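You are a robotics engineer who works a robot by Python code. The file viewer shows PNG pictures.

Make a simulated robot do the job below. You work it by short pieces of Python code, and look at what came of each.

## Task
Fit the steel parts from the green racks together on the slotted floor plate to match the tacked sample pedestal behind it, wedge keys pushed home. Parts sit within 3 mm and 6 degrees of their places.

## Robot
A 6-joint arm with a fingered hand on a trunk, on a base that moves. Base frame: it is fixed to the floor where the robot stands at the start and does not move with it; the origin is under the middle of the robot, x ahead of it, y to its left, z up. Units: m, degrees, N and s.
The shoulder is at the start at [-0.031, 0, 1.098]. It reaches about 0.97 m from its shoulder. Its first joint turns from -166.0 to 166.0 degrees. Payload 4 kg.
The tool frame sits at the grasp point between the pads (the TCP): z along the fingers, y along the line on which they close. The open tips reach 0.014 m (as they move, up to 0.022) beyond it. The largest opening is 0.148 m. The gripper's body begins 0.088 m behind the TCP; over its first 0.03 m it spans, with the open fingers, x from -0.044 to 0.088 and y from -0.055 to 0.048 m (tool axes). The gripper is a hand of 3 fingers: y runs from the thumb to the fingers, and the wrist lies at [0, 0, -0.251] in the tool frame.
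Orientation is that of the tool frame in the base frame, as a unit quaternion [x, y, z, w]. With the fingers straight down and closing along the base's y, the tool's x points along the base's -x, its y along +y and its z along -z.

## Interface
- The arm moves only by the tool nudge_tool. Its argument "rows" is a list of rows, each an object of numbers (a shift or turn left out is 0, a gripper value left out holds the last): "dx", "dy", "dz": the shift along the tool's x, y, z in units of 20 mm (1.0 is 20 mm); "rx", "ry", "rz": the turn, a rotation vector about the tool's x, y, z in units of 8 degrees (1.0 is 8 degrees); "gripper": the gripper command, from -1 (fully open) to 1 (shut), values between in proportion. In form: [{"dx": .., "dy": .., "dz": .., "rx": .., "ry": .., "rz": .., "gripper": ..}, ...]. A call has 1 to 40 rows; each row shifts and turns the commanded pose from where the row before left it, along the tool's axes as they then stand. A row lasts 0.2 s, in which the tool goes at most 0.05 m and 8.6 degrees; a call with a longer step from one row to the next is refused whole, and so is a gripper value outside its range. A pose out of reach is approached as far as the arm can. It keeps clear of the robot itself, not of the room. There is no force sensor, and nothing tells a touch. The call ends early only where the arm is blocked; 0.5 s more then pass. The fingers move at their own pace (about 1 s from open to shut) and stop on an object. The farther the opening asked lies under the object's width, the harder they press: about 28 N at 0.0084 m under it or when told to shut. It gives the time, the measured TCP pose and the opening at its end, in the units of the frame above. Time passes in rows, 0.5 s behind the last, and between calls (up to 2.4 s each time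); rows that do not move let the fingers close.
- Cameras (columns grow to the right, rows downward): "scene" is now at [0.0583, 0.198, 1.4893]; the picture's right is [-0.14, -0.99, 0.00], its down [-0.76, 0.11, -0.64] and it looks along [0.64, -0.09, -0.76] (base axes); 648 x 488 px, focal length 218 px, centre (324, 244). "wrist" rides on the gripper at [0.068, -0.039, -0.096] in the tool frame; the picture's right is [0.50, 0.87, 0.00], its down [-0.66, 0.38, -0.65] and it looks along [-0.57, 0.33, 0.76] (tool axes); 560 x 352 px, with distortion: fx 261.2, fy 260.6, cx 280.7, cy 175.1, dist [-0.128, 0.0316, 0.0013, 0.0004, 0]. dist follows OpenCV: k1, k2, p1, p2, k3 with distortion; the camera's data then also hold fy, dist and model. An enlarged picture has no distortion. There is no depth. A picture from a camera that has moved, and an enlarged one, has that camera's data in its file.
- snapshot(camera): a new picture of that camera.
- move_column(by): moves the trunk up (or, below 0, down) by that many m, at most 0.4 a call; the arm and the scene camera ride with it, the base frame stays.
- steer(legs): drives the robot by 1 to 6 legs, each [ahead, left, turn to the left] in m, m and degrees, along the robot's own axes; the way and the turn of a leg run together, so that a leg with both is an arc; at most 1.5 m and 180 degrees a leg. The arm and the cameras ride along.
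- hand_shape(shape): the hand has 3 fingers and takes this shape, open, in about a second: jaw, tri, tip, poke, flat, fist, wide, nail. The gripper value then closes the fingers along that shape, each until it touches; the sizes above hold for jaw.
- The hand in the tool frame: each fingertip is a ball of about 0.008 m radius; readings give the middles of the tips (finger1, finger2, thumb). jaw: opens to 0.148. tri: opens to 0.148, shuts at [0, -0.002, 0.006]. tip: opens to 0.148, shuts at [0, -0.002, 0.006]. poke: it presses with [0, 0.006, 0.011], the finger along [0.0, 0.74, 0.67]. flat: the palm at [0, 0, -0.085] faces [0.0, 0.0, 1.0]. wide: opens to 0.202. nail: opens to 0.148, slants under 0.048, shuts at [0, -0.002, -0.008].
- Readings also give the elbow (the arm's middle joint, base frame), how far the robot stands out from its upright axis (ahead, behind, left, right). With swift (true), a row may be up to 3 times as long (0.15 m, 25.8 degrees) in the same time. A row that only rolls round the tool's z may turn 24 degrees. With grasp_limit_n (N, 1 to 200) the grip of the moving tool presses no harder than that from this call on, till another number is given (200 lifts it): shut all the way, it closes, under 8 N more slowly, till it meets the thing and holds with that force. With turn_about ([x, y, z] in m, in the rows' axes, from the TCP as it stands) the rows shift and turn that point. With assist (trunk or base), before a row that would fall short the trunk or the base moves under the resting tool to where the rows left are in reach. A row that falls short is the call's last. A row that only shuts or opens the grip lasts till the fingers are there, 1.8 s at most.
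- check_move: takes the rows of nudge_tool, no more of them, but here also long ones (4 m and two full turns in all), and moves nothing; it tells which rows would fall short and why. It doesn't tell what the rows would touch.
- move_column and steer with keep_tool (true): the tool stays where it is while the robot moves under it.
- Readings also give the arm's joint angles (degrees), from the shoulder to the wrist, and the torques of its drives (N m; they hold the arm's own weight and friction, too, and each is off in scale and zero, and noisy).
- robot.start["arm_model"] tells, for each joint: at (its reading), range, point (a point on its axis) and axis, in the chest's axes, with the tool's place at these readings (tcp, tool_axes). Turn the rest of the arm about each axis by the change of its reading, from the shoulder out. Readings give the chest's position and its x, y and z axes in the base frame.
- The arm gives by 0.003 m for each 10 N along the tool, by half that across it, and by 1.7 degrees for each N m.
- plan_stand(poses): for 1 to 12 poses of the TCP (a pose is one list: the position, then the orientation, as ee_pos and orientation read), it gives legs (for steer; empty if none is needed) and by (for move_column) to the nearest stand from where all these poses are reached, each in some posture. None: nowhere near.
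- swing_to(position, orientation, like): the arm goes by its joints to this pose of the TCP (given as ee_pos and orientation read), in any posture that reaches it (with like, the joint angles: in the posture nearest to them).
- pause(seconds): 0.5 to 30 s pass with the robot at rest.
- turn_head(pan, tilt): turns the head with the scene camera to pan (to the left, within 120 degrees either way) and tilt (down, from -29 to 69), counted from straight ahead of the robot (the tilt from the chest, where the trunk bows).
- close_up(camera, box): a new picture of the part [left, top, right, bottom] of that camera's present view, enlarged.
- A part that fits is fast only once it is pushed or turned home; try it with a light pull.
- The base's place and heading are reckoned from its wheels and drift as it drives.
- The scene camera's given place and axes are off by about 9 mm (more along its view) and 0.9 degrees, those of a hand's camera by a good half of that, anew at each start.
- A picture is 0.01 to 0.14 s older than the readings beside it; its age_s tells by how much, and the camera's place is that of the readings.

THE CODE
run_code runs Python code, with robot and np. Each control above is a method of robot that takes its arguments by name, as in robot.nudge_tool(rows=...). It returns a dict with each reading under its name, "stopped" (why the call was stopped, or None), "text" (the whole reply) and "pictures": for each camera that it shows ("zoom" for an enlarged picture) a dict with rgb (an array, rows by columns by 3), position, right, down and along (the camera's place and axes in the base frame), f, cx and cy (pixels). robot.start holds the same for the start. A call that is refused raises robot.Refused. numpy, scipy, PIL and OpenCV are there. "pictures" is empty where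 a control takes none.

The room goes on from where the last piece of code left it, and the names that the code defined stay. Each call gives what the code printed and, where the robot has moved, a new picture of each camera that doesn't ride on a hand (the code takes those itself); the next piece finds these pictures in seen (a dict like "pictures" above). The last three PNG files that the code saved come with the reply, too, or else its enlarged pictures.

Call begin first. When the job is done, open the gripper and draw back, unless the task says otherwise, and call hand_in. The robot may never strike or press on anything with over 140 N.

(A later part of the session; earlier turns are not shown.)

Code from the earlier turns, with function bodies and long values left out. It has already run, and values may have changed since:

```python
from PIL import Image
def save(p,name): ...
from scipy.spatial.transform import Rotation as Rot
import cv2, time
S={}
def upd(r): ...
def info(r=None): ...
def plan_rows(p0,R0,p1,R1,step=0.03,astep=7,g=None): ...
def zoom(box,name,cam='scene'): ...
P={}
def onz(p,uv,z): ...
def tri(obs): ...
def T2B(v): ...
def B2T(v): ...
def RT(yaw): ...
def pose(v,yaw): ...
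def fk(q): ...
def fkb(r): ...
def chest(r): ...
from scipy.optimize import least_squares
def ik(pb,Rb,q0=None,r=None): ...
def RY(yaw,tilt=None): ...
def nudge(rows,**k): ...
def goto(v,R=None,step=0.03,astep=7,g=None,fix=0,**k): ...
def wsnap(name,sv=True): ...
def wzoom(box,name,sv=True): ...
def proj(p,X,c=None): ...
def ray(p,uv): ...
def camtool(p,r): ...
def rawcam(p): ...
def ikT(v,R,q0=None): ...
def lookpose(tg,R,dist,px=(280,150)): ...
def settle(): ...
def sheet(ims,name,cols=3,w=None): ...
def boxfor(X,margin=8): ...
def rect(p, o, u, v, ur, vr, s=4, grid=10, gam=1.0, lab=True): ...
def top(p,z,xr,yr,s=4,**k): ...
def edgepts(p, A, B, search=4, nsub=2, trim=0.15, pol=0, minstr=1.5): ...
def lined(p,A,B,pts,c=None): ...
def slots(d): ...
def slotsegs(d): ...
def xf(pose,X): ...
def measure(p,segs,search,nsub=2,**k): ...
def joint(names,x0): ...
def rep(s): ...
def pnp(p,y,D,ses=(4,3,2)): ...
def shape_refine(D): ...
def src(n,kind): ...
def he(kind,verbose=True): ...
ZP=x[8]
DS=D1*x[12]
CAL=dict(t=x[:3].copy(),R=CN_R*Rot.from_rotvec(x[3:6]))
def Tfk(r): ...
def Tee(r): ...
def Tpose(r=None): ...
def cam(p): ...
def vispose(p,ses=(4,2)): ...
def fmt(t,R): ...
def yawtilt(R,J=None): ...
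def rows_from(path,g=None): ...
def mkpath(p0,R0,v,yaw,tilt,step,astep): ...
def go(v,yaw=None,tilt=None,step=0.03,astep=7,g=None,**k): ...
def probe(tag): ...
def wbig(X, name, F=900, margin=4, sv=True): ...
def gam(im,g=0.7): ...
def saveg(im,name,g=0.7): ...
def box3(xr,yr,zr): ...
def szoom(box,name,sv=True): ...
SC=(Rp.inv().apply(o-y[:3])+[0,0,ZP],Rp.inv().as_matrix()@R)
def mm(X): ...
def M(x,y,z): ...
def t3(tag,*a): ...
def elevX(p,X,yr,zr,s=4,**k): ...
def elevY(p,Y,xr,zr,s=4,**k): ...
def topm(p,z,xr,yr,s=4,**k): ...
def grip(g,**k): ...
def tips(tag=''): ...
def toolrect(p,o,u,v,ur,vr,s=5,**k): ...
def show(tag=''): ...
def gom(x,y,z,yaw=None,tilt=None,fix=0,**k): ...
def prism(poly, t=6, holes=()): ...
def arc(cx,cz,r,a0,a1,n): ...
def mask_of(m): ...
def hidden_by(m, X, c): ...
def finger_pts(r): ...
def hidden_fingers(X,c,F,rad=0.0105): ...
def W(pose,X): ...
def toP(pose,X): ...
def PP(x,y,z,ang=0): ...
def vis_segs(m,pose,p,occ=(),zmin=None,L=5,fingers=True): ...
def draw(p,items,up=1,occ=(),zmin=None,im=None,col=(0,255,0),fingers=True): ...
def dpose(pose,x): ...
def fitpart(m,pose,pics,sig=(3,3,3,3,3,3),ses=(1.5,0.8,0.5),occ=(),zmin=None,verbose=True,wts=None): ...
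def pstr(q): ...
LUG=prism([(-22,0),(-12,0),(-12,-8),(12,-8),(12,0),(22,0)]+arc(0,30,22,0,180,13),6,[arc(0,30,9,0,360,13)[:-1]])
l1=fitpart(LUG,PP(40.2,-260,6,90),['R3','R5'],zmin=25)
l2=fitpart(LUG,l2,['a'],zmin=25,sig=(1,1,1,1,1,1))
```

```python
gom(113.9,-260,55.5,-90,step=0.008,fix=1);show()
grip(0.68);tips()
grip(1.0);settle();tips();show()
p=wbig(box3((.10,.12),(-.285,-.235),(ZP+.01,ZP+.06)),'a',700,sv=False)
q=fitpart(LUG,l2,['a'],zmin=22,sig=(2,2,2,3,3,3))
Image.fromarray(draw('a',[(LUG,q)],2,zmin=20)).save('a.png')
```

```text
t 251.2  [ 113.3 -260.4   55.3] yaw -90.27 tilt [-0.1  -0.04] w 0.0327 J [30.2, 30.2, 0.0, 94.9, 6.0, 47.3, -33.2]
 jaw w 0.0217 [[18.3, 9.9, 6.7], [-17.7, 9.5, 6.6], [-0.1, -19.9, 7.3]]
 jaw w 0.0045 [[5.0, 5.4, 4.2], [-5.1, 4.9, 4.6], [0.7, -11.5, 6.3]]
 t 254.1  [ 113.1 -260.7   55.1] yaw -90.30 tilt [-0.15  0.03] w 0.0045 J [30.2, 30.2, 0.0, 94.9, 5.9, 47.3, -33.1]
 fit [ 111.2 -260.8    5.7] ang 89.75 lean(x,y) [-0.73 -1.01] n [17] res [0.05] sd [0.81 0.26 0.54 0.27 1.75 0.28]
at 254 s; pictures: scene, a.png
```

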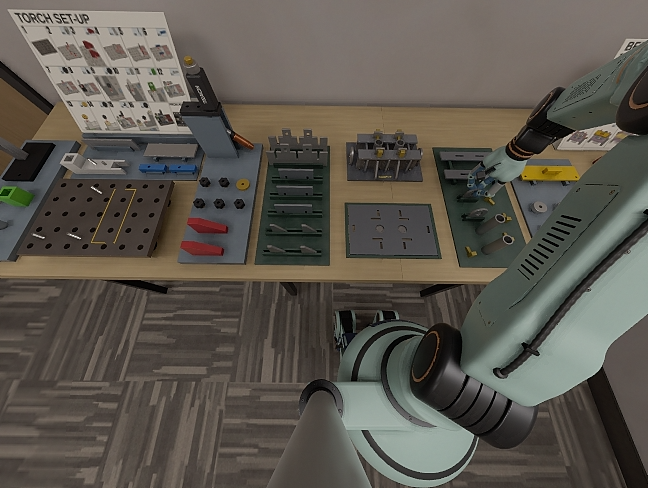

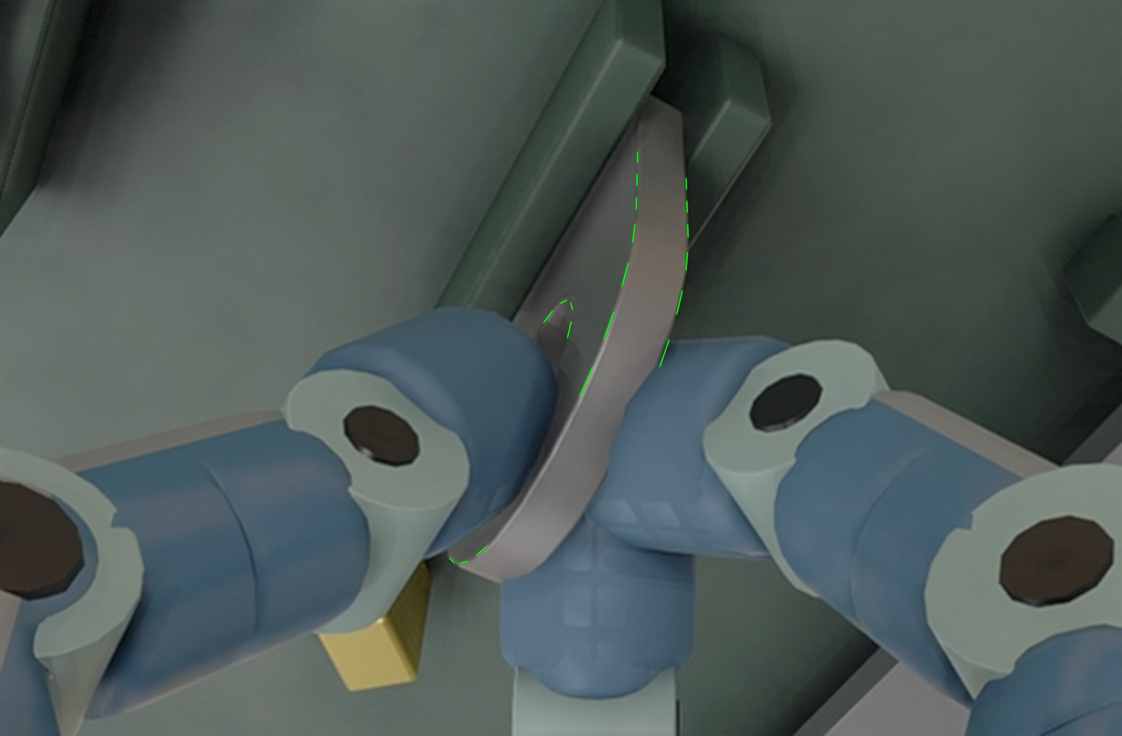

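```python
def inhand(q,T=None):
    t,R=T or Tpose();return (R.inv().apply(q[0]-t),R.inv()*q[1])
def held(h,T=None):
    t,R=T or Tpose();return (t+R.apply(h[0]),R*h[1])
H=inhand(q)
gom(113.3,-260.4,90,-90,step=0.006);tips()
gom(113,-260,170,-90,step=0.02)
gom(-20,110,150,-90,step=0.025);settle();show();tips()
def sbox(X,margin=4,minw=108):
    c=scam();uv=proj(dict(cam=c,f=218,cx=324,cy=244),X);lo=uv.min(0)-margin;hi=uv.max(0)+margin;m=(lo+hi)/2
    w=max(hi[0]-lo[0],(hi[1]-lo[1])*648/488,minw);h=w*488/648
    return [m[0]-w/2,m[1]-h/2,m[0]+w/2,m[1]+h/2]
def scam(): return SC
def allpts(m,q): return W(q,[e[0] for e in m['E']])
def sshot(X,name='b',**k):
    p=szoom(sbox(X,**k),name,False);p['rr']=S['r'];p['cam']=SC;return p
q=held(H);sshot(allpts(LUG,q));wbig(allpts(LUG,q),'a',700,sv=False)
q=fitpart(LUG,q,['a'],zmin=-100,sig=(2,2,2,3,3,3))
def crop(im,p,X,up,mg=30):
    uv=proj(p,X)*up;lo=np.maximum(uv.min(0)-mg,0).astype(int);hi=(uv.max(0)+mg).astype(int);return im[lo[1]:hi[1],lo[0]:hi[0]]
Image.fromarray(draw('a',[(LUG,q)],2)).save('a.png')
Image.fromarray(crop(draw('b',[(LUG,q)],4),P['b'],allpts(LUG,q),4,150)).save('b.png')
```

```text
jaw w 0.0045 [[5.0, 5.4, 4.2], [-5.1, 4.9, 4.6], [0.7, -11.5, 6.3]]
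 t 261.5  [-20.8 109.4 149.1] yaw -90.01 tilt [ 0.19 -0.14] w 0.0045 J [-18.7, -2.4, 0.0, 127.3, -3.7, 46.6, 21.5]
 jaw w 0.0045 [[5.0, 5.4, 4.2], [-5.1, 4.9, 4.6], [0.7, -11.5, 6.3]]
 fit [-20.6 108.8  99.4] ang 90.14 lean(x,y) [-3.12 -0.23] n [34] res [0.05] sd [0.26 0.11 0.45 0.12 0.45 0.18]
at 261 s; pictures: scene, a.png, b.png
```

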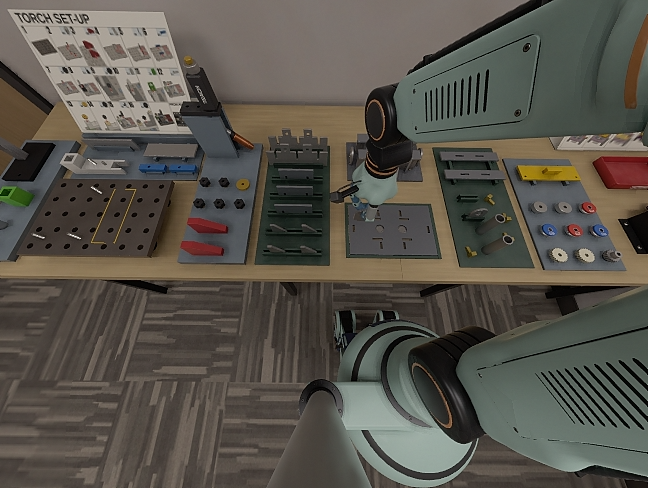

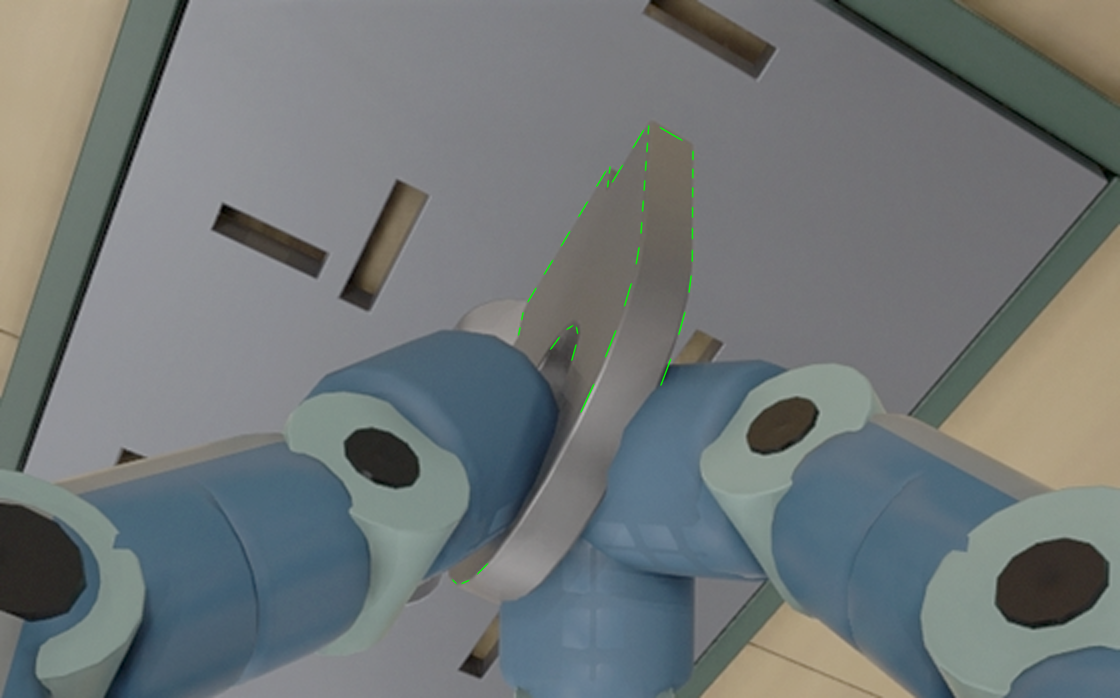

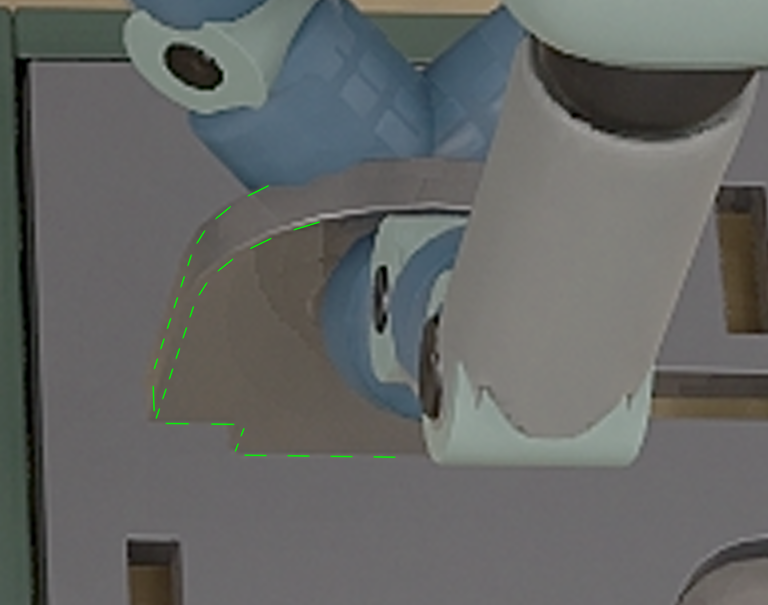

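```python
def platesegs(hx=85,hy=130,rr=14,outline=True):
    out=[]
    def add(a,b,L=8):
        a=np.array(a,float);b=np.array(b,float);k=max(1,int(round(np.linalg.norm(b-a)/L)))
        for i in range(k): out.append((a+(b-a)*i/k,a+(b-a)*(i+1)/k))
    for a,b in slotsegs(DS)*1000: add(a,b)
    for sy in(-1,1):
        c=arc(0,35*sy,rr,0,360,17)
        for a,b in zip(c[:-1],c[1:]): add([*a,0],[*b,0])
    if outline:
        c=[(-hx,-hy,0),(hx,-hy,0),(hx,hy,0),(-hx,hy,0)]
        for i in range(4): add(c[i],c[(i+1)%4],20)
    return np.array(out)/1000+[0,0,ZP]
PSEG=platesegs(outline=False)
PLACED={}
def platefix(p,occ=(),ses=(1.5,0.7),verbose=True,sig=(0.7,0.7,0.4,0.07,0.07,0.12)):
    if isinstance(p,str): p=P[p]
    p.pop('cam',None);t,R=p['T']=Tpose(p['r']);x=np.zeros(6);sig=np.array(sig)
    def camx(x):
        t2=t+x[:3]/1000;R2=Rot.from_rotvec(np.radians(x[3:]))*R
        return (t2,R2),(t2+R2.apply(CAL['t']),(R2*CAL['R']).as_matrix())
    c=camx(x)[1];F=finger_pts(p['r']);ok=np.ones(len(PSEG),bool)
    for s in(0.1,0.9):
        X=PSEG[:,0]*(1-s)+PSEG[:,1]*s;ok&=~hidden_fingers(X,c[0],F)&(((X-c[0])@c[1][:,2])>0.03)
        for m2,p2 in list(occ)+list(PLACED.values()):
            Xp=toP(p2,X);ok&=~hidden_by(m2,Xp,toP(p2,c[0]))
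            ok&=~((np.abs(Xp[:,1])<m2['t']/2+1.5)&(Xp[:,2]>-1.5)&(np.abs(Xp[:,0])<np.abs(m2['loops'][0][:,0]).max()+1))
    sg=PSEG[ok];sc=p['f']/((t-c[0])@c[1][:,2]*1000+50)
    for se in ses:
        p['cam']=camx(x)[1];I,U=measure(p,sg,max(1.5,se*sc),1,trim=0.12,minstr=2.5)
        if len(I)<4: print(' plate: too few edges');p.pop('cam');return None
        def f(x):
            e=lined(p,sg[I,0],sg[I,1],U,camx(x)[1])/np.hypot(0.1*sc,0.3);return np.r_[np.sign(e)*np.sqrt(np.log1p(e*e)),x/sig]
        s=least_squares(f,x);x=s.x
    p['T'],p['cam']=camx(x);p['pf']=(sg[I],U)
    if verbose: print(' plate',x.round(2),'n',len(I),'res',(np.median(np.abs(lined(p,sg[I,0],sg[I,1],U)))/sc).round(2))
    return x
for n in ('c13','c16','c19'): platefix(n,sig=(2,2,2,.5,.5,.5))
sheet([topm('c13',0,(15,75),(-65,-5),8,grid=5),topm('c19',0,(-20,20),(-60,-10),12,grid=5),topm('c16',0,(-20,20),(10,60),12,grid=5)],'e1.png',2)
```

```text
plate [-0.22 -0.3   0.12  0.04  0.    0.  ] n 117 res 0.08
 plate [-0.13  0.18 -0.47 -0.   -0.05  0.  ] n 111 res 0.1
 plate [ 0.41 -0.37 -0.05  0.01  0.02 -0.09] n 116 res 0.08
at 261 s; pictures: e1.png
```

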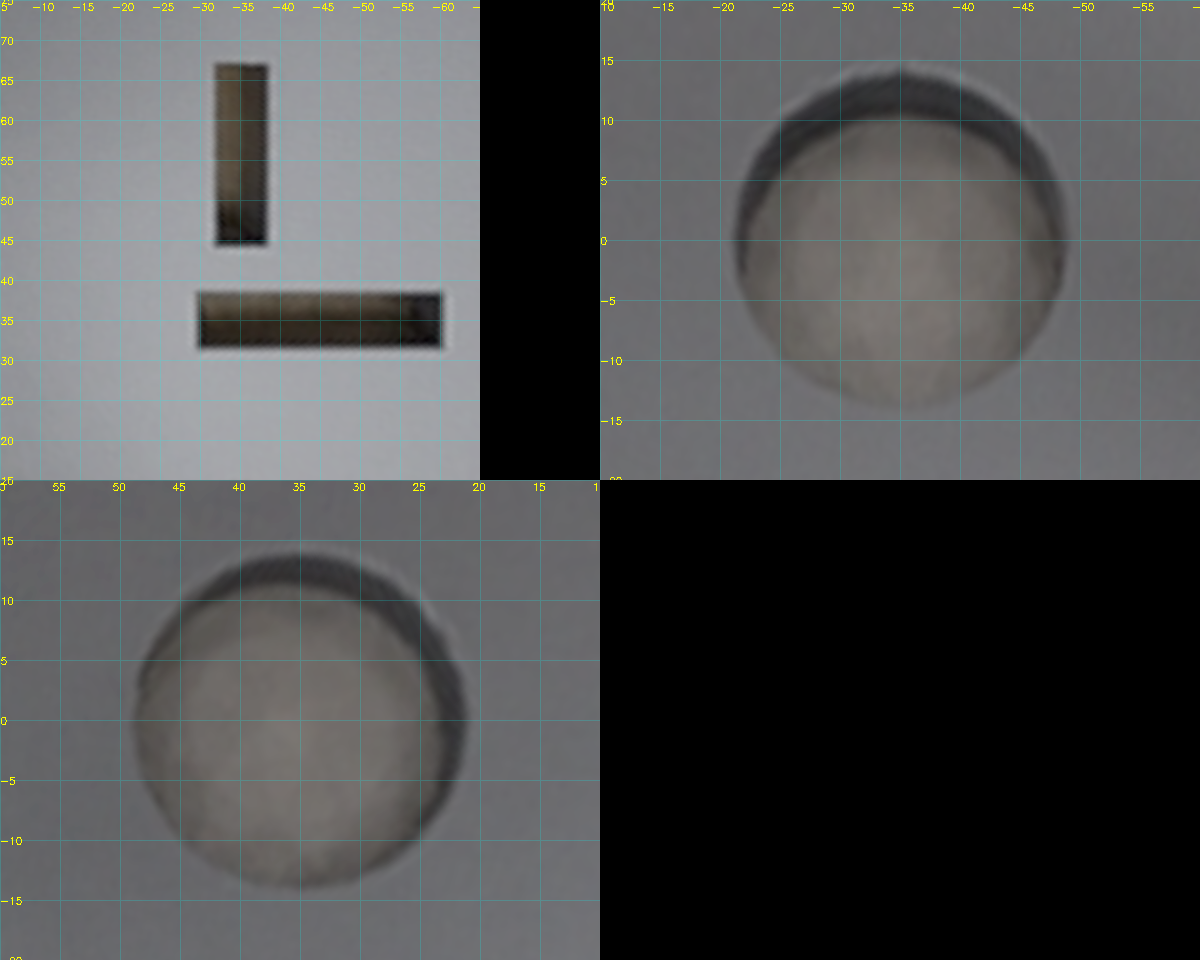

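```python
PSEG=platesegs(rr=13.8,outline=False)
H=inhand(q,P['a']['T'])
def toolfor(q,h):
    R=q[1]*h[1].inv();return q[0]-R.apply(h[0]),R
def gopose(T,yawhint=None,**k):
    y,tl=yawtilt(T[1])
    if yawhint is not None: y+=360*np.round((yawhint-y)/360)
    return go(T[0],y,tl,**k)
def up(q,dz,dx=0,dy=0): return (q[0]+np.array([dx,dy,dz])/1000,q[1])
def look(m,extra=(),F=700,zmin=None,sig=(1.5,1.5,1.5,2,2,2),name='a',occ=(),ses=(1.5,0.8,0.5),pf=True,pts=None):
    global H,Q
    q=held(H);X=allpts(m,q) if pts is None else pts
    if len(extra): X=np.r_[X,extra]
    p=wbig(X,name,F,sv=False)
    if pf: platefix(p,[(m,q)])
    q=held(H,p['T'])
    Q=fitpart(m,q,[p],sig=sig,zmin=zmin,occ=list(occ)+list(PLACED.values()),ses=ses);H=inhand(Q,p['T'])
    return Q
def view(m,name='a',up_=2,zmin=None,out=None):
    p=P[name];im=draw(p,[(m,Q)],up_,occ=list(PLACED.values()),zmin=zmin)
    if 'pf' in p:
        for a,b in p['pf'][0]:
            u,v=(proj(p,[a*.7+b*.3,a*.3+b*.7])+0.5)*up_-0.5;cv2.line(im,tuple(np.round(u*16).astype(int).tolist()),tuple(np.round(v*16).astype(int).tolist()),(255,60,60),1,cv2.LINE_AA,4)
    Image.fromarray(im).save(out or name+'.png')
def err(tgt,ref=(0,0,-8)):
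    e=(W(Q,ref)-W(tgt,ref))[0]*1000;rv=np.degrees((Q[1]*tgt[1].inv()).as_rotvec())
    print('  ERR at ref',e.round(2),'rot',rv.round(2));return e,rv
TG=PP(0,116,0,0)
gopose(toolfor(up(TG,60),H),-180);gopose(toolfor(up(TG,14),H),-180,step=0.012);settle();show()
look(LUG,box3((-.04,.04),(0.03,.12),(ZP,)));err(TG);view(LUG)
```

```text
t 266.5  [  0.2 113.4  63.9] yaw -180.24 tilt [2.73 0.23] w 0.0045 J [-15.8, 9.9, 0.0, 128.7, 0.5, 32.3, 105.9]
 plate [-0.14  0.4  -0.18  0.02  0.04  0.14] n 34 res 0.07
 fit [ -1.  115.9  13.3] ang 0.15 lean(x,y) [0.34 0.43] n [37] res [0.06] sd [0.26 0.13 0.67 0.15 0.45 0.2 ]
  ERR at ref [-1.07 -0.2  13.27] rot [-0.43  0.34  0.15]
at 267 s; pictures: scene, a.png
```

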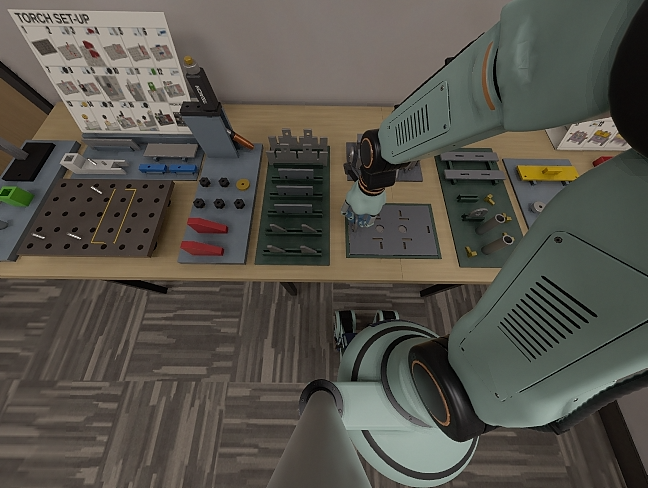

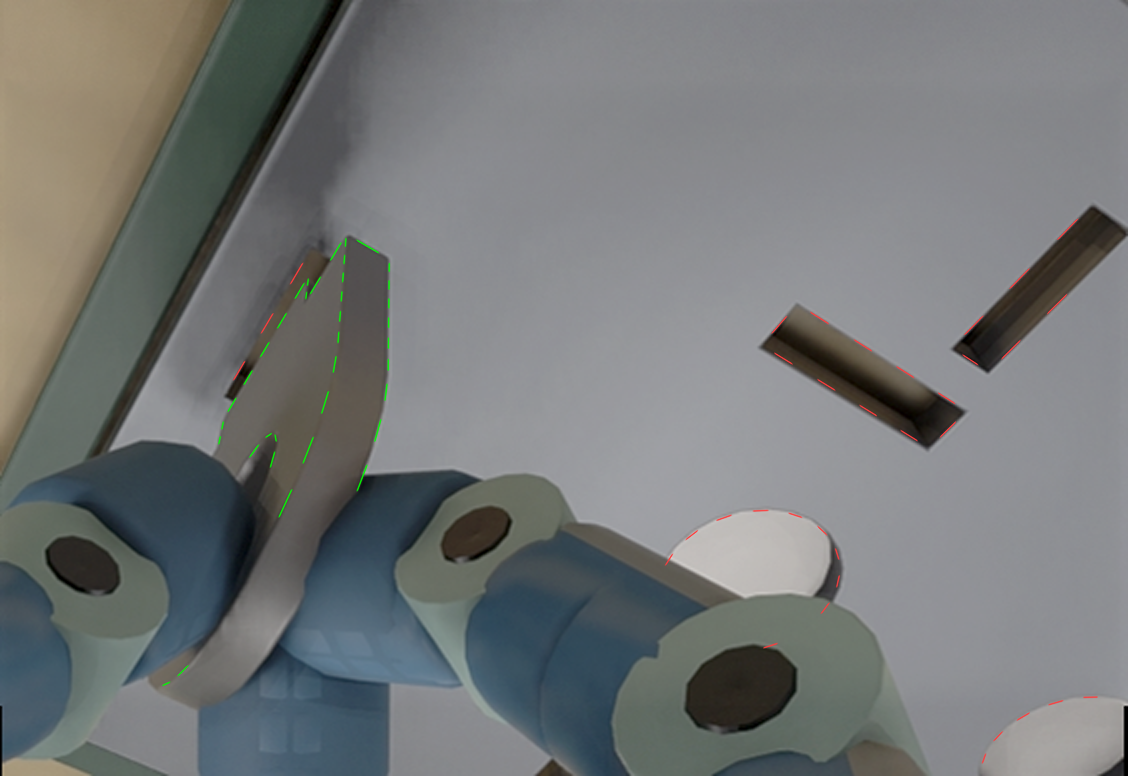

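```python
def sfix(p,occ=(),ses=(2,1.0),verbose=True):
    o,R=SC;x=np.zeros(6);sig=np.array([0.7,0.7,0.7,0.1,0.1,0.1])
    def camx(x): return o+x[:3]/1000,R@Rot.from_rotvec(np.radians(x[3:])).as_matrix()
    F=finger_pts(p['rr']);ok=np.ones(len(PSEG),bool);t,Rt=Tpose(p['rr'])
    body=t+Rt.apply([[0,0,-0.09],[0,0,-0.12],[0,0,-0.16],[0,0,-0.2],[0,0,-0.25]]);cm=t+Rt.apply([[0.085,-0.045,-0.11],[0.06,-0.03,-0.12]])
    for s in(0.1,0.9):
        X=PSEG[:,0]*(1-s)+PSEG[:,1]*s;ok&=~hidden_fingers(X,o,F)&~hidden_fingers(X,o,body,0.052)&~hidden_fingers(X,o,cm,0.025)
        for m2,p2 in list(occ)+list(PLACED.values()):
            Xp=toP(p2,X);ok&=~hidden_by(m2,Xp,toP(p2,o))
            ok&=~((np.abs(Xp[:,1])<m2['t']/2+1.5)&(Xp[:,2]>-1.5)&(np.abs(Xp[:,0])<np.abs(m2['loops'][0][:,0]).max()+1))
    sg=PSEG[ok];sc=p['f']/680
    for se in ses:
        p['cam']=camx(x);I,U=measure(p,sg,max(1.5,se*sc),1,trim=0.12,minstr=2.5)
        if len(I)<6: print(' scene: too few');p['cam']=SC;return None
        def f(x):
            e=lined(p,sg[I,0],sg[I,1],U,camx(x))/0.35;return np.r_[np.sign(e)*np.sqrt(np.log1p(e*e)),x/sig]
        x=least_squares(f,x).x
    p['cam']=camx(x);p['pf']=(sg[I],U)
    if verbose: print(' scene',x.round(2),'n',len(I),'res',(np.median(np.abs(lined(p,sg[I,0],sg[I,1],U)))/sc).round(2))
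    return x
def hidden_hand(X,c,r):
    t,Rt=Tpose(r)
    body=t+Rt.apply([[0,0,-0.10],[0,0,-0.12],[0,0,-0.16],[0,0,-0.2],[0,0,-0.25]]);cm=t+Rt.apply([[0.085,-0.045,-0.11],[0.06,-0.03,-0.12]])
    return hidden_fingers(X,c,body,0.05)|hidden_fingers(X,c,cm,0.022)
_vs=vis_segs
def vis_segs(m,pose,p,occ=(),zmin=None,L=5,fingers=True):
    A,B=_vs(m,pose,p,occ,zmin,L,fingers)
    if 'rr' in p and fingers and len(A):
        ok=~hidden_hand(W(pose,(A+B)/2),cam(p)[0],p['rr']);A,B=A[ok],B[ok]
    return A,B
def look2(m,extra=(),F=700,zmin=None,sig=(1.5,1.5,1.5,2,2,2),occ=(),ses=(1.5,0.8,0.5),pts=None,new=True):
    global H,Q
    q=held(H);X=allpts(m,q) if pts is None else pts
    if len(extra): X=np.r_[X,extra]
    if new: wbig(X,'a',F,sv=False)
    p=P['a'];platefix(p,[(m,q)]);q=held(H,p['T'])
    b=sshot(np.r_[allpts(m,q),box3((-.06,.06),(-.06,.06),(ZP,))],margin=2);sfix(b,[(m,q)])
    Q=fitpart(m,q,[p,b],sig=sig,zmin=zmin,occ=list(occ)+list(PLACED.values()),ses=ses);H=inhand(Q,p['T'])
    return Q
def view2(m,zmin=None,ua=1.5,ub=3,mg=60):
    ims=[]
    for n,u in(('a',ua),('b',ub)):
        p=P[n];im=draw(p,[(m,Q)],u,occ=list(PLACED.values()),zmin=zmin)
        if 'pf' in p:
            for a,b in p['pf'][0]:
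                c,d=(proj(p,[a*.7+b*.3,a*.3+b*.7])+0.5)*u-0.5;cv2.line(im,tuple(np.round(c*16).astype(int).tolist()),tuple(np.round(d*16).astype(int).tolist()),(255,60,60),1,cv2.LINE_AA,4)
        ims.append(crop(im,p,allpts(m,Q),u,mg))
    Hh=max(i.shape[0] for i in ims)
    Image.fromarray(np.hstack([np.pad(i,((0,Hh-i.shape[0]),(0,4),(0,0))) for i in ims])).save('v.png')
look2(LUG,new=False);err(TG);view2(LUG)
```

```text
plate [-0.14  0.4  -0.18  0.02  0.04  0.14] n 34 res 0.07
 scene [-0.04  0.06  0.04 -0.01  0.01 -0.03] n 100 res 0.11
 fit [ -0.2 116.4  15.6] ang -0.28 lean(x,y) [0.94 0.88] n [34, 34] res [0.08, 0.15] sd [0.16 0.05 0.23 0.08 0.36 0.14]
  ERR at ref [-0.36  0.26 15.59] rot [-0.88  0.94 -0.28]
at 267 s; pictures: v.png
```

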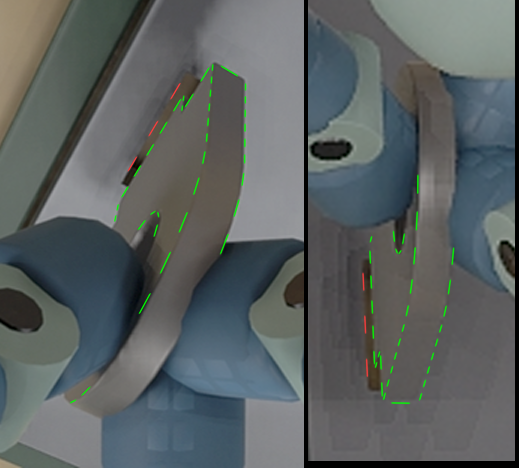

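```python
def rel(d,rv=(0,0,0),about=None,n=None,step=2.0,**k):
    t,R=Tpose();d=np.array(d,float)/1000;Rr=Rot.from_rotvec(np.radians(rv))
    c=t if about is None else np.array(about).ravel()
    n=n or max(1,int(np.ceil(max(np.linalg.norm(d)*1000/step,np.linalg.norm(rv)/2))))
    path=[]
    for s in np.arange(n+1)/n:
        Rs=Rot.from_rotvec(np.radians(rv)*s);path.append((c+Rs.apply(t-c)+d*s,Rs*R))
    return nudge(rows_from(path)+[{},{}],**k)
rel([0.55,-0.1,-4.5],[0.5,-0.5,0],W(Q,(0,0,-8)));show()
look2(LUG,box3((-.04,.04),(0.03,.12),(ZP,)),F=900);err(TG);view2(LUG,ua=2)
```

```text
t 267.6  [  0.6 113.4  59. ] yaw -180.13 tilt [ 3.25 -0.29] w 0.0045 J [-15.5, 10.3, 0.0, 129.3, 1.3, 30.7, 104.8]
 plate [-0.11 -0.02  0.22 -0.01  0.01  0.07] n 24 res 0.12
 scene [-0.    0.05 -0.07 -0.01  0.01 -0.03] n 99 res 0.11
 fit [  0.9 116.4  11.8] ang -0.15 lean(x,y) [-0.03  0.36] n [37, 31] res [0.07, 0.12] sd [0.14 0.04 0.23 0.07 0.37 0.13]
  ERR at ref [ 0.94  0.35 11.82] rot [-0.36 -0.03 -0.15]
at 268 s; pictures: scene, v.png
```

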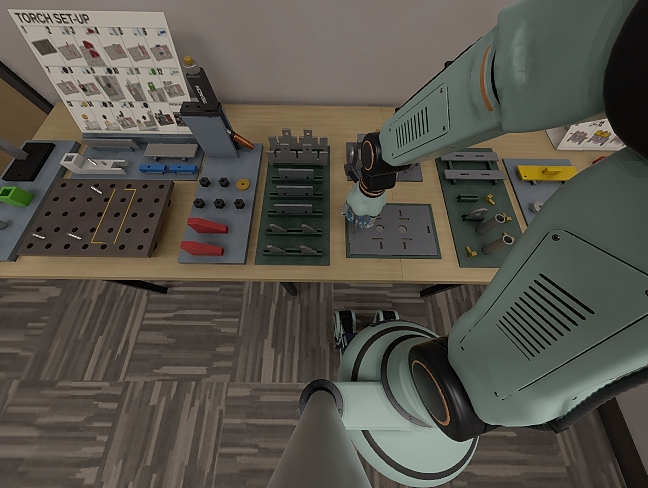

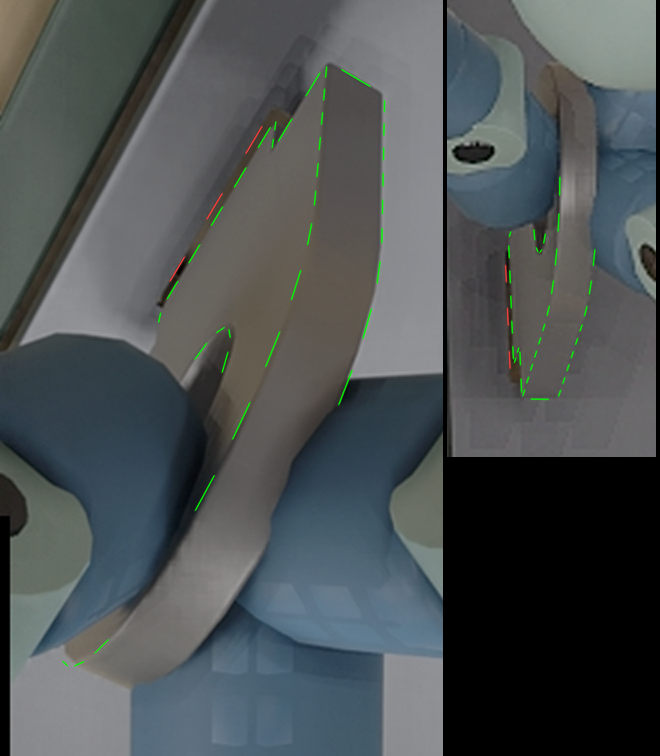

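```python
def enh(im,lo=2,hi=98):
    a=im.astype(np.float32);l=np.percentile(a,lo);h=np.percentile(a,hi);return ((a-l)/(h-l)*255).clip(0,255).astype(np.uint8)
def cview(n,m,qs,u=3,mg=60,pts=None,zmin=None):
    p=P[n];X=allpts(m,qs[0]) if pts is None else pts
    base=cv2.resize(p['rgb'],None,fx=u,fy=u,interpolation=cv2.INTER_CUBIC)
    c=crop(base,p,X,u,mg).astype(np.float32);l=np.percentile(c,2);h=np.percentile(c,97)
    base=((base.astype(np.float32)-l)/(h-l)*255).clip(0,255).astype(np.uint8);raw=crop(base,p,X,u,mg).copy()
    for q_,col in zip(qs,[(0,255,0),(255,0,0),(0,255,255)]): draw(p,[(m,q_)],u,im=base,col=col,zmin=zmin,occ=list(PLACED.values()))
    return np.hstack([raw,crop(base,p,X,u,mg)])
q1=fitpart(LUG,up(Q,-2.0,-0.7,-0.4),['a'],sig=(1.5,1.5,.1,2,2,2))
q2=fitpart(LUG,q1,['a'],sig=(1.5,1.5,3,2,2,2))
Image.fromarray(cview('b',LUG,[Q,q1],6)).save('v1.png');Image.fromarray(cview('a',LUG,[Q,q1],3,30)).save('v2.png')
```

```text
fit [  0.2 116.    9.8] ang -0.02 lean(x,y) [-0.26  0.1 ] n [38] res [0.05] sd [0.15 0.05 0.1  0.09 0.35 0.15]
 fit [  0.1 116.    9.6] ang -0.04 lean(x,y) [-0.32  0.08] n [38] res [0.05] sd [0.23 0.09 0.47 0.12 0.41 0.16]
at 268 s; pictures: v1.png, v2.png
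```

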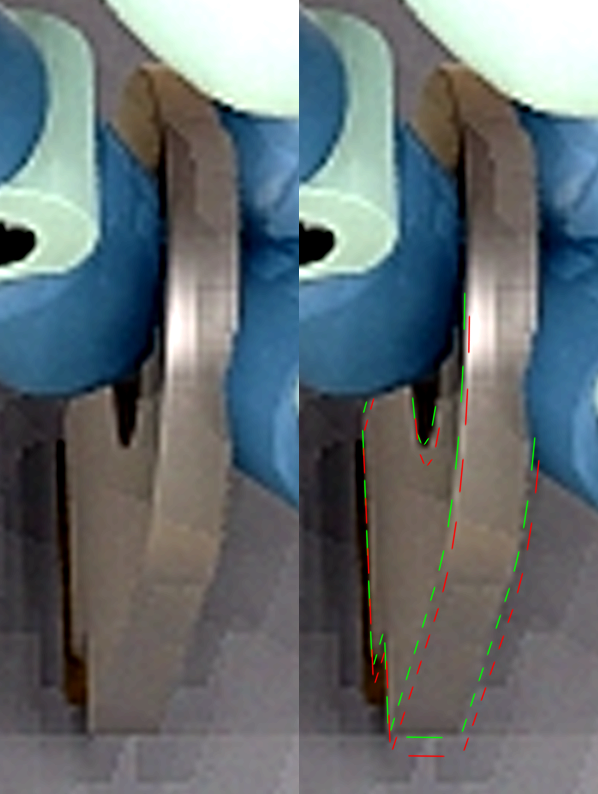

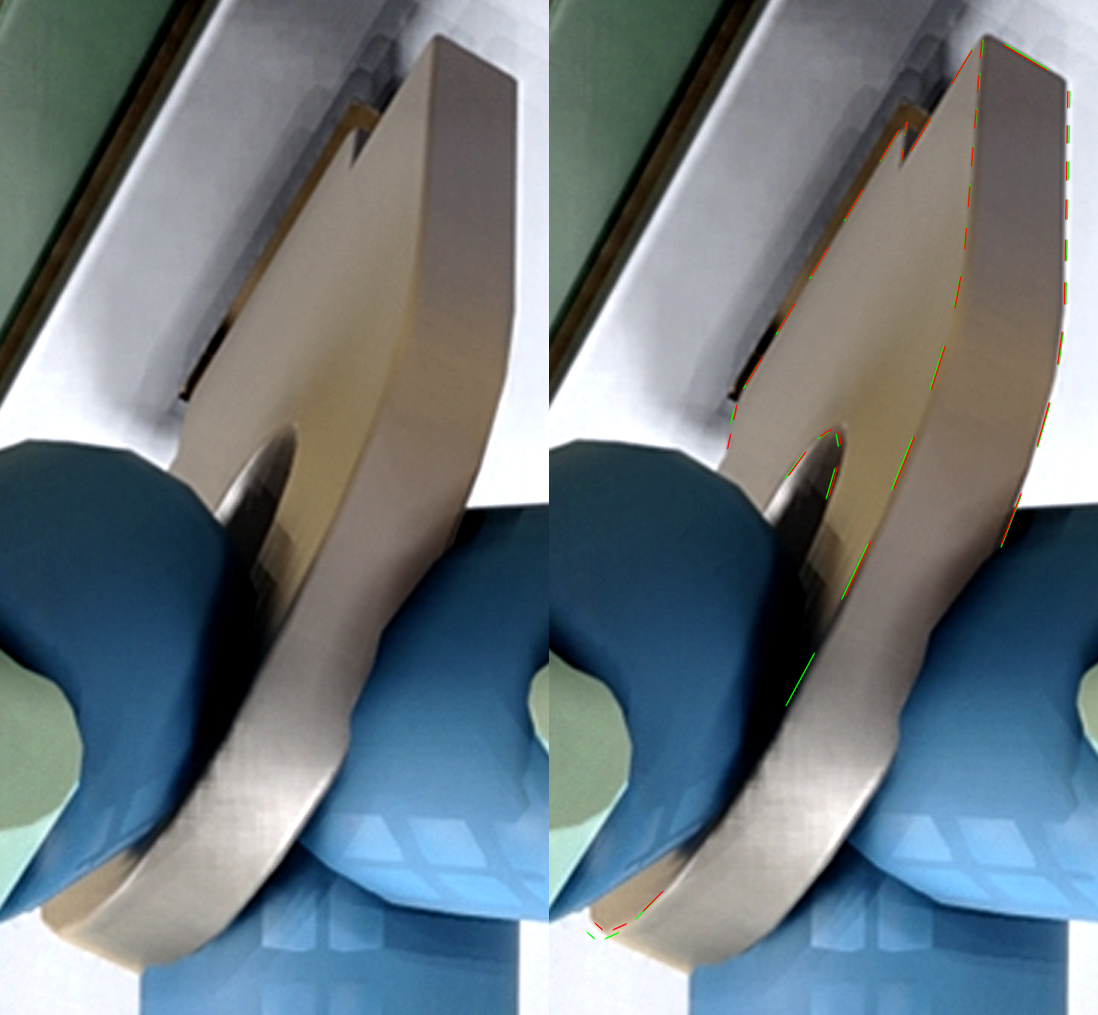

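```python
rel([-0.75,-0.3,-2.5],step=1.2);show()
look2(LUG,box3((-.04,.04),(0.03,.12),(ZP,)),F=700);err(TG)
rel([0,0,-4],step=1.0);show();tips()
look2(LUG,box3((-.04,.04),(0.03,.12),(ZP,)),F=700,zmin=0.3,ses=(2.5,1.2,0.6),sig=(2,2,3,3,3,3));err(TG);view2(LUG,ua=2,zmin=0)
```

```text
t 268.7  [  0.2 113.4  57. ] yaw -180.21 tilt [ 3.26 -0.36] w 0.0045 J [-15.5, 10.5, 0.0, 129.5, 1.3, 30.2, 104.9]
 plate [-0.42  0.43  0.07  0.01  0.03  0.11] n 31 res 0.08
 scene [-0.05  0.09  0.15 -0.01  0.01 -0.04] n 98 res 0.12
 fit [  0.  116.6   8.9] ang 0.22 lean(x,y) [0.6  0.41] n [36, 32] res [0.06, 0.26] sd [0.13 0.05 0.2  0.08 0.33 0.12]
  ERR at ref [-0.06  0.59  8.88] rot [-0.41  0.6   0.22]
 t 270.0  [ -0.4 113.   52.4] yaw -180.15 tilt [ 3.25 -0.36] w 0.0045 J [-15.5, 11.1, 0.0, 129.7, 1.3, 29.4, 104.8]
 jaw w 0.0045 [[5.0, 5.4, 4.2], [-5.1, 4.9, 4.6], [0.7, -11.5, 6.3]]
 plate [-0.26  1.    0.32  0.    0.01  0.05] n 29 res 0.11
 scene [ 0.    0.04 -0.09 -0.01  0.01 -0.03] n 96 res 0.11
 fit [ -0.2 116.9   5. ] ang 0.26 lean(x,y) [-0.95 -0.01] n [27, 26] res [0.07, 0.15] sd [0.14 0.06 0.2  0.12 0.41 0.15]
  ERR at ref [-0.04  0.9   5.  ] rot [ 0.01 -0.95  0.26]
at 270 s; pictures: scene, v.png
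```

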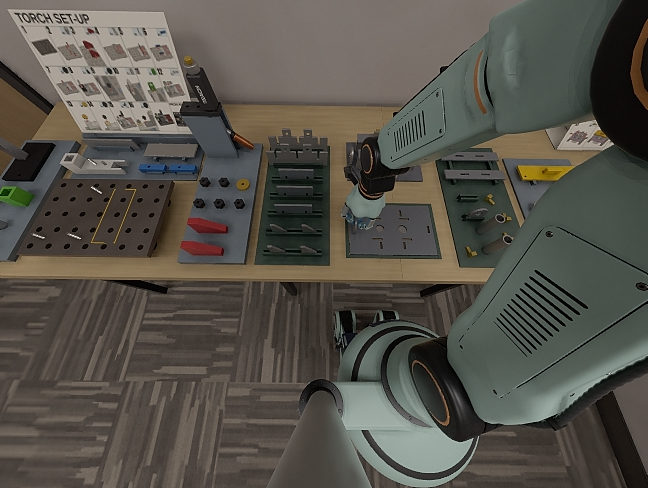

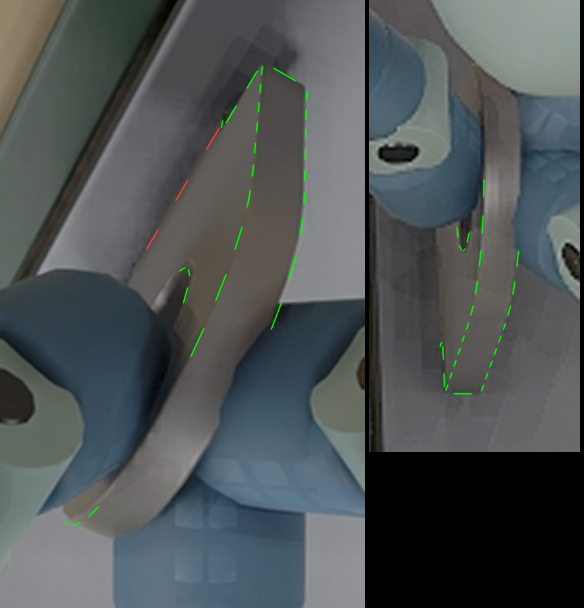

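```python
EX=box3((-.04,.04),(0.03,.12),(ZP,))
print(S['r']['joint torques'])
rel([0,-0.4,-3],step=1.0);show();tips();print(S['r']['joint torques'])
look2(LUG,EX,F=700,zmin=0.3,ses=(2.5,1.2,0.6),sig=(2,2,3,3,3,3));err(TG);view2(LUG,ua=2,zmin=0)
```

```text
[-0.65, -14.03, 0.12, -4.37, 0.08, 0.04, 0.08]
 t 271.3  [ -0.4 112.5  49.4] yaw -180.15 tilt [ 3.21 -0.3 ] w 0.0045 J [-15.4, 11.5, 0.0, 129.8, 1.3, 29.0, 104.7]
 jaw w 0.0045 [[5.0, 5.4, 4.2], [-5.1, 4.9, 4.6], [0.7, -11.5, 6.3]]
[-0.48, -14.33, -0.14, -4.16, 0.06, 0.04, 0.08]
 plate [-0.3   0.38 -0.15  0.    0.03  0.08] n 28 res 0.07
 scene [ 0.    0.05 -0.03 -0.01  0.01 -0.03] n 95 res 0.12
 fit [ -0.4 116.2   2.1] ang -0.89 lean(x,y) [-0.9  -0.08] n [27, 24] res [0.07, 0.1] sd [0.17 0.06 0.3  0.11 0.39 0.17]
  ERR at ref [-0.27  0.18  2.08] rot [ 0.08 -0.9  -0.89]
at 271 s; pictures: scene, v.png
```

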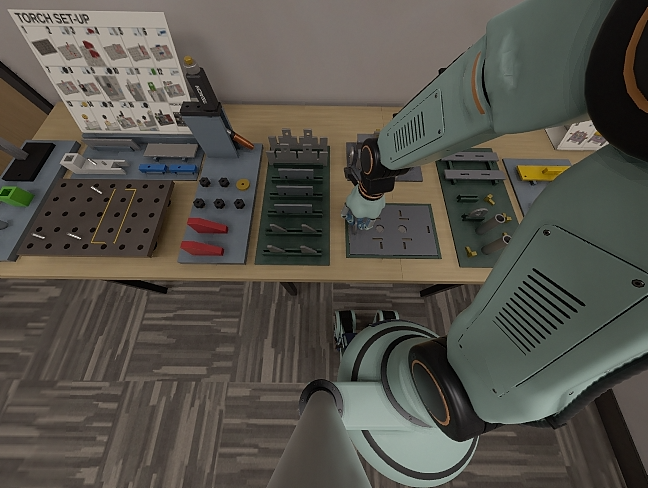

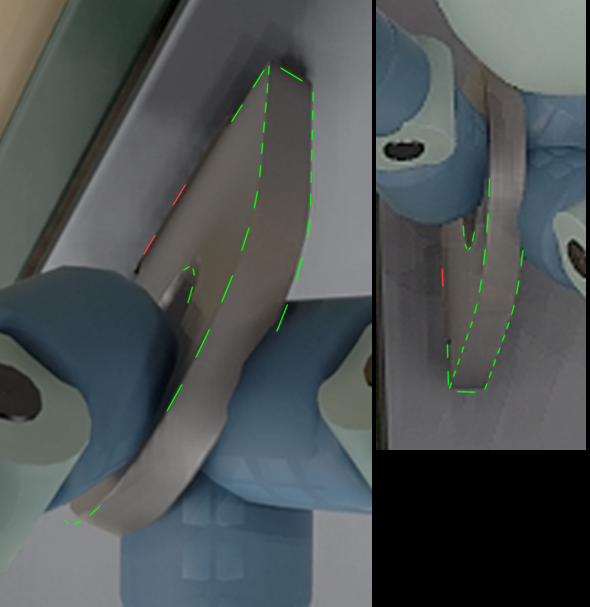

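```python
rel([0,0,-2.5],step=1.0);show();tips();print(S['r']['joint torques'])
grip(0.6);tips()
rel([0,0,30],step=6);show()
def check(m,q,extra=EX,F=700,zmin=0.5,sig=(1,1,2,2,2,2),ses=(1.5,0.8,0.5),scene=True,pts=None):
    global Q
    X=np.r_[allpts(m,q) if pts is None else pts,extra];p=wbig(X,'a',F,sv=False);platefix(p,[(m,q)]);ps=[p]
    if scene:
        b=sshot(np.r_[allpts(m,q),box3((-.06,.06),(-.06,.06),(ZP,))],margin=2);sfix(b,[(m,q)]);ps.append(b)
    Q=fitpart(m,q,ps,sig=sig,zmin=zmin,occ=[v for v in PLACED.values() if np.linalg.norm(v[1][0]-q[0])>0.003],ses=ses);return Q
check(LUG,TG);view2(LUG,ua=2,zmin=0)
```

```text
t 272.4  [ -0.4 112.8  48.2] yaw -180.14 tilt [ 3.24 -0.29] w 0.0045 J [-15.4, 11.7, 0.0, 129.8, 1.4, 28.8, 104.6]
 jaw w 0.0045 [[5.0, 5.4, 4.2], [-5.1, 4.9, 4.6], [0.7, -11.5, 6.3]]
[-0.34, -13.08, 0.17, -3.74, 0.07, 0.04, 0.05]
 jaw w 0.0299 [[18.9, 10.9, 6.6], [-19.3, 12.3, 5.5], [0.1, -23.5, 5.9]]
 t 275.2  [ -1.9 112.3  76.6] yaw -180.13 tilt [ 3.22 -0.29] w 0.03 J [-15.6, 7.7, 0.0, 129.1, 1.1, 33.5, 105.1]
 plate [ 0.1   0.37 -0.25  0.02  0.    0.03] n 21 res 0.12
 scene [-0.04  0.06  0.12 -0.01  0.01 -0.02] n 90 res 0.11
 fit [ -0.2 116.   -0.1] ang -0.01 lean(x,y) [0.39 0.03] n [47, 44] res [0.08, 0.21] sd [0.23 0.07 0.18 0.12 0.5  0.09]
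at 275 s; pictures: scene, v.png
```

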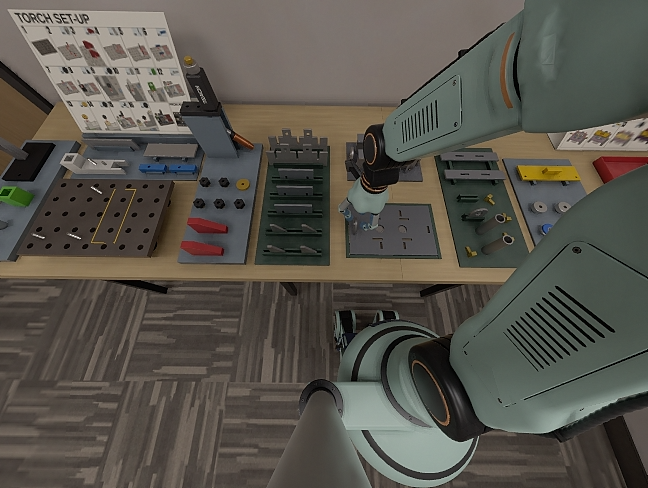

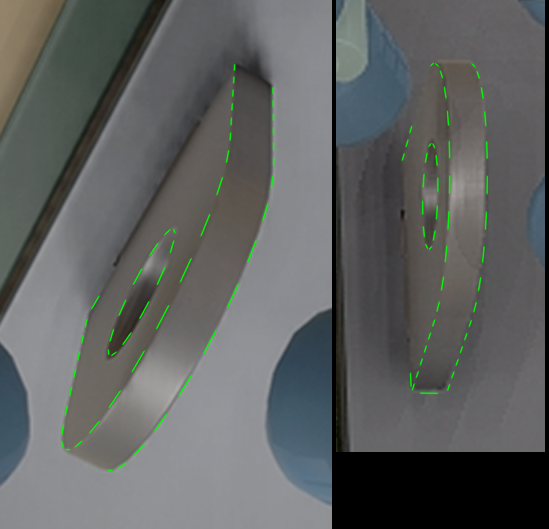

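```python
PLACED['lugL']=(LUG,Q)
def rise(z,step=0.02):
    t,R=Tpose();return go([t[0],t[1],ZP+z/1000],step=step)
def grasp_pose(q,u,zb,yaw,yoff=3.2):
    # tool pose with ball centres at part height zb, centred on u
    R=RY(yaw);return W(q,(u,0,zb))[0]+R.apply([0,yoff/1000,-0.006])
rise(150)
print(ikT(M(40,-260,60),RY(-270),[35,20,0,100,6,50,140]))
grip(0.62);tips()
v=grasp_pose(l1,0,43.5,-270);print(mm(v))
go(v+[0,0,0.09],-270);gom(*(mm(v)+[0,0,45]),-270,fix=1);settle();show()
wbig(allpts(LUG,l1),'a',700,sv=False)
Q=fitpart(LUG,l1,['a'],zmin=22,sig=(1,1,.2,1,1,1));view(LUG,zmin=20)
wsnap('w')
```

```text
(array([ 34.7,  22.7,   0. , 108.7,   7.6,  41.5, 140.4]), 0.0)
 jaw w 0.0288 [[15.7, 8.8, 3.7], [-17.2, 8.8, 4.4], [-0.2, -20.6, 5.7]]
[  36.9 -259.4   55.3]
 t 282.4  [  37.2 -259.6   99.6] yaw -270.19 tilt [-0.23  0.01] w 0.0283 J [35.2, 18.5, 0.0, 107.8, 6.8, 46.5, 141.1]
 fit [  39.8 -260.9    5.8] ang 90.04 lean(x,y) [-0.25  0.79] n [36] res [0.06] sd [0.43 0.13 0.19 0.18 0.81 0.13]
at 282 s; pictures: scene, a.png, w.png
```

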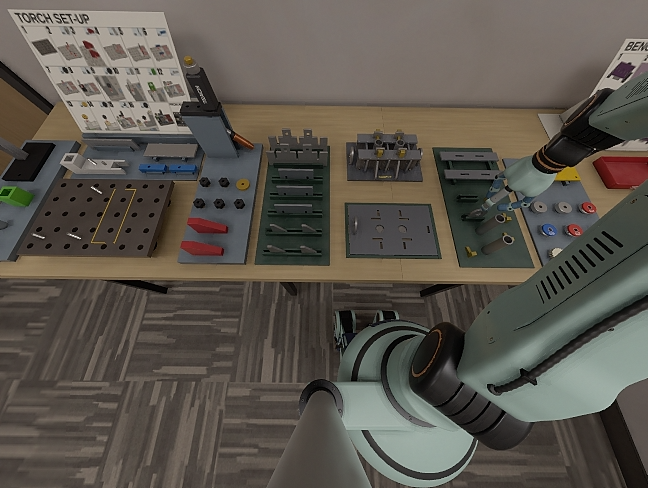

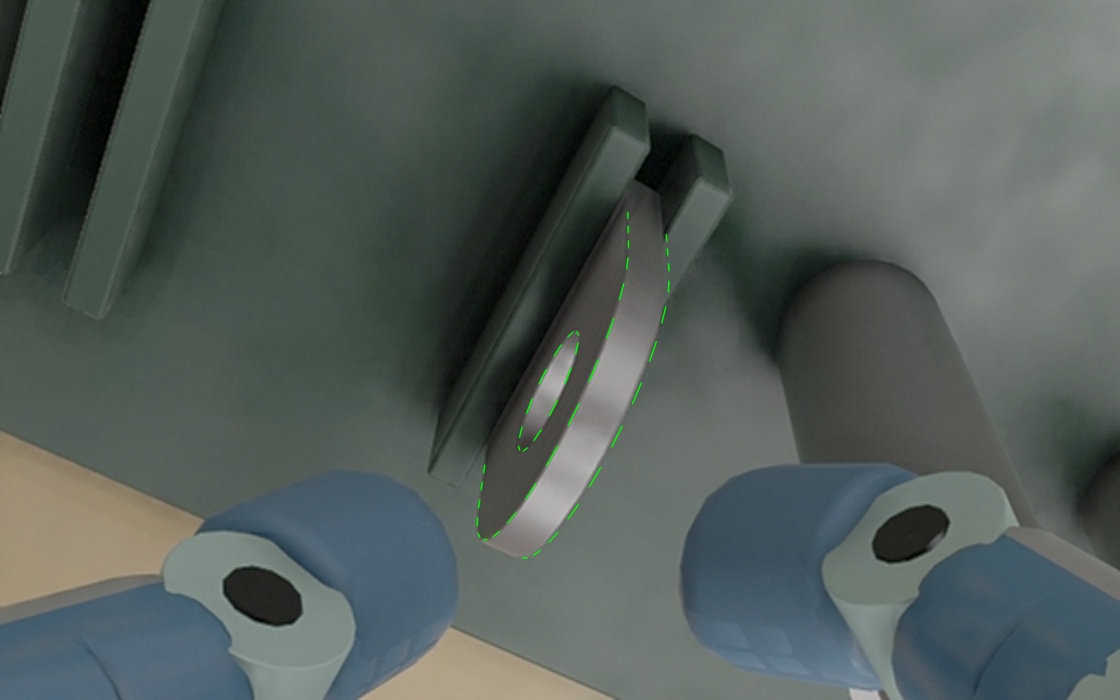

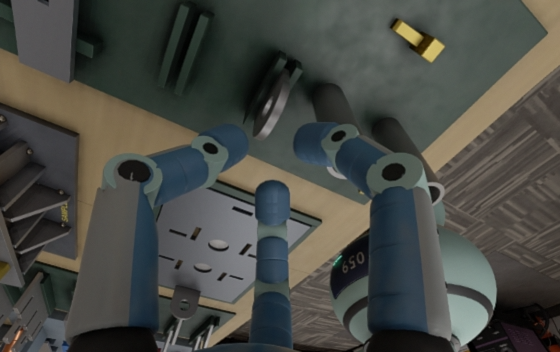

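```python
def fpts(T,r):
    out=[]
    for az in(30,150,-90):
        e=np.array([np.cos(np.radians(az)),np.sin(np.radians(az))])
        ch=[(r,6),(r+12-(r-15)*0.16,-12),(48.5+(r-15)*0.62,-38-(r-15)*0.2),(36,-88)]
        for a,b in zip(ch[:-1],ch[1:]):
            for s in np.linspace(0,1,20):
                q=np.array(a)*(1-s)+np.array(b)*s;out.append([e[0]*q[0],e[1]*q[0],q[1]])
    return (T[0]+T[1].apply(np.array(out)/1000))*1000-[0,0,ZP*1000]
def dcyl(X,c,r,ztop):
    return np.hypot(np.maximum(np.hypot(X[:,0]-c[0],X[:,1]-c[1])-r,0),np.maximum(X[:,2]-ztop,0))
def dbox(X,lo,hi): return np.linalg.norm(np.maximum(np.maximum(np.array(lo)-X,X-np.array(hi)),0),axis=1)
l1=Q;v=grasp_pose(l1,0,43.5,-270,3.7)
for dz in(0,10,20,30): print(dz,dcyl(fpts((v+[0,0,dz/1000],RY(-270)),24),(-4.3,-275.5),13,83).min()-8)
grip(0.58);tips()
def pick(m,q,v,yaw,tilt=None,zmin=22,pre=0.68,pts=None,**k):
    global H
    gom(*mm(v),yaw,tilt,step=0.008,fix=1);show('at grasp')
    if pre is not None: grip(pre)
    grip(1.0,**k);settle();tips();H=inhand(q)
    look(m,pf=False,zmin=zmin,sig=(1.5,1.5,0.7,3,3,3),pts=pts)
pick(LUG,l1,v,-270)
rel([0,0,35],step=5);tips();rise(160)
look(LUG,pf=False,sig=(1,1,0.3,3,3,3),ses=(3,1.5,0.6));view(LUG);print(H[0])
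```

```text
0 6.174268892187804
10 6.174268892187804
20 6.198260445384962
30 6.944062378031399
 jaw w 0.0312 [[20.6, 12.1, 6.4], [-19.9, 12.4, 5.6], [0.2, -22.5, 6.3]]
at grasp t 285.2  [  36.2 -260.3   55.8] yaw -270.05 tilt [ 0.05 -0.31] w 0.0319 J [35.0, 22.8, 0.0, 109.7, 8.2, 40.3, 139.6]
 jaw w 0.0167 [[4.7, 5.4, 1.3], [-4.8, 3.8, 0.4], [0.7, -11.5, 3.1]]
 fit [  39.7 -260.8    5.5] ang 90.97 lean(x,y) [-0.69  0.76] n [13] res [0.08] sd [0.82 0.28 0.62 0.36 1.54 0.59]
 jaw w 0.0167 [[4.7, 5.4, 1.3], [-4.8, 3.8, 0.4], [0.7, -11.5, 3.1]]
 fit [  37.2 -259.9  108.6] ang 90.11 lean(x,y) [ 2.04 -0.31] n [33] res [0.08] sd [0.22 0.08 0.29 0.15 0.48 0.21]
[-0.0007 -0.0009  0.0504]
at 291 s; pictures: scene, a.png
```

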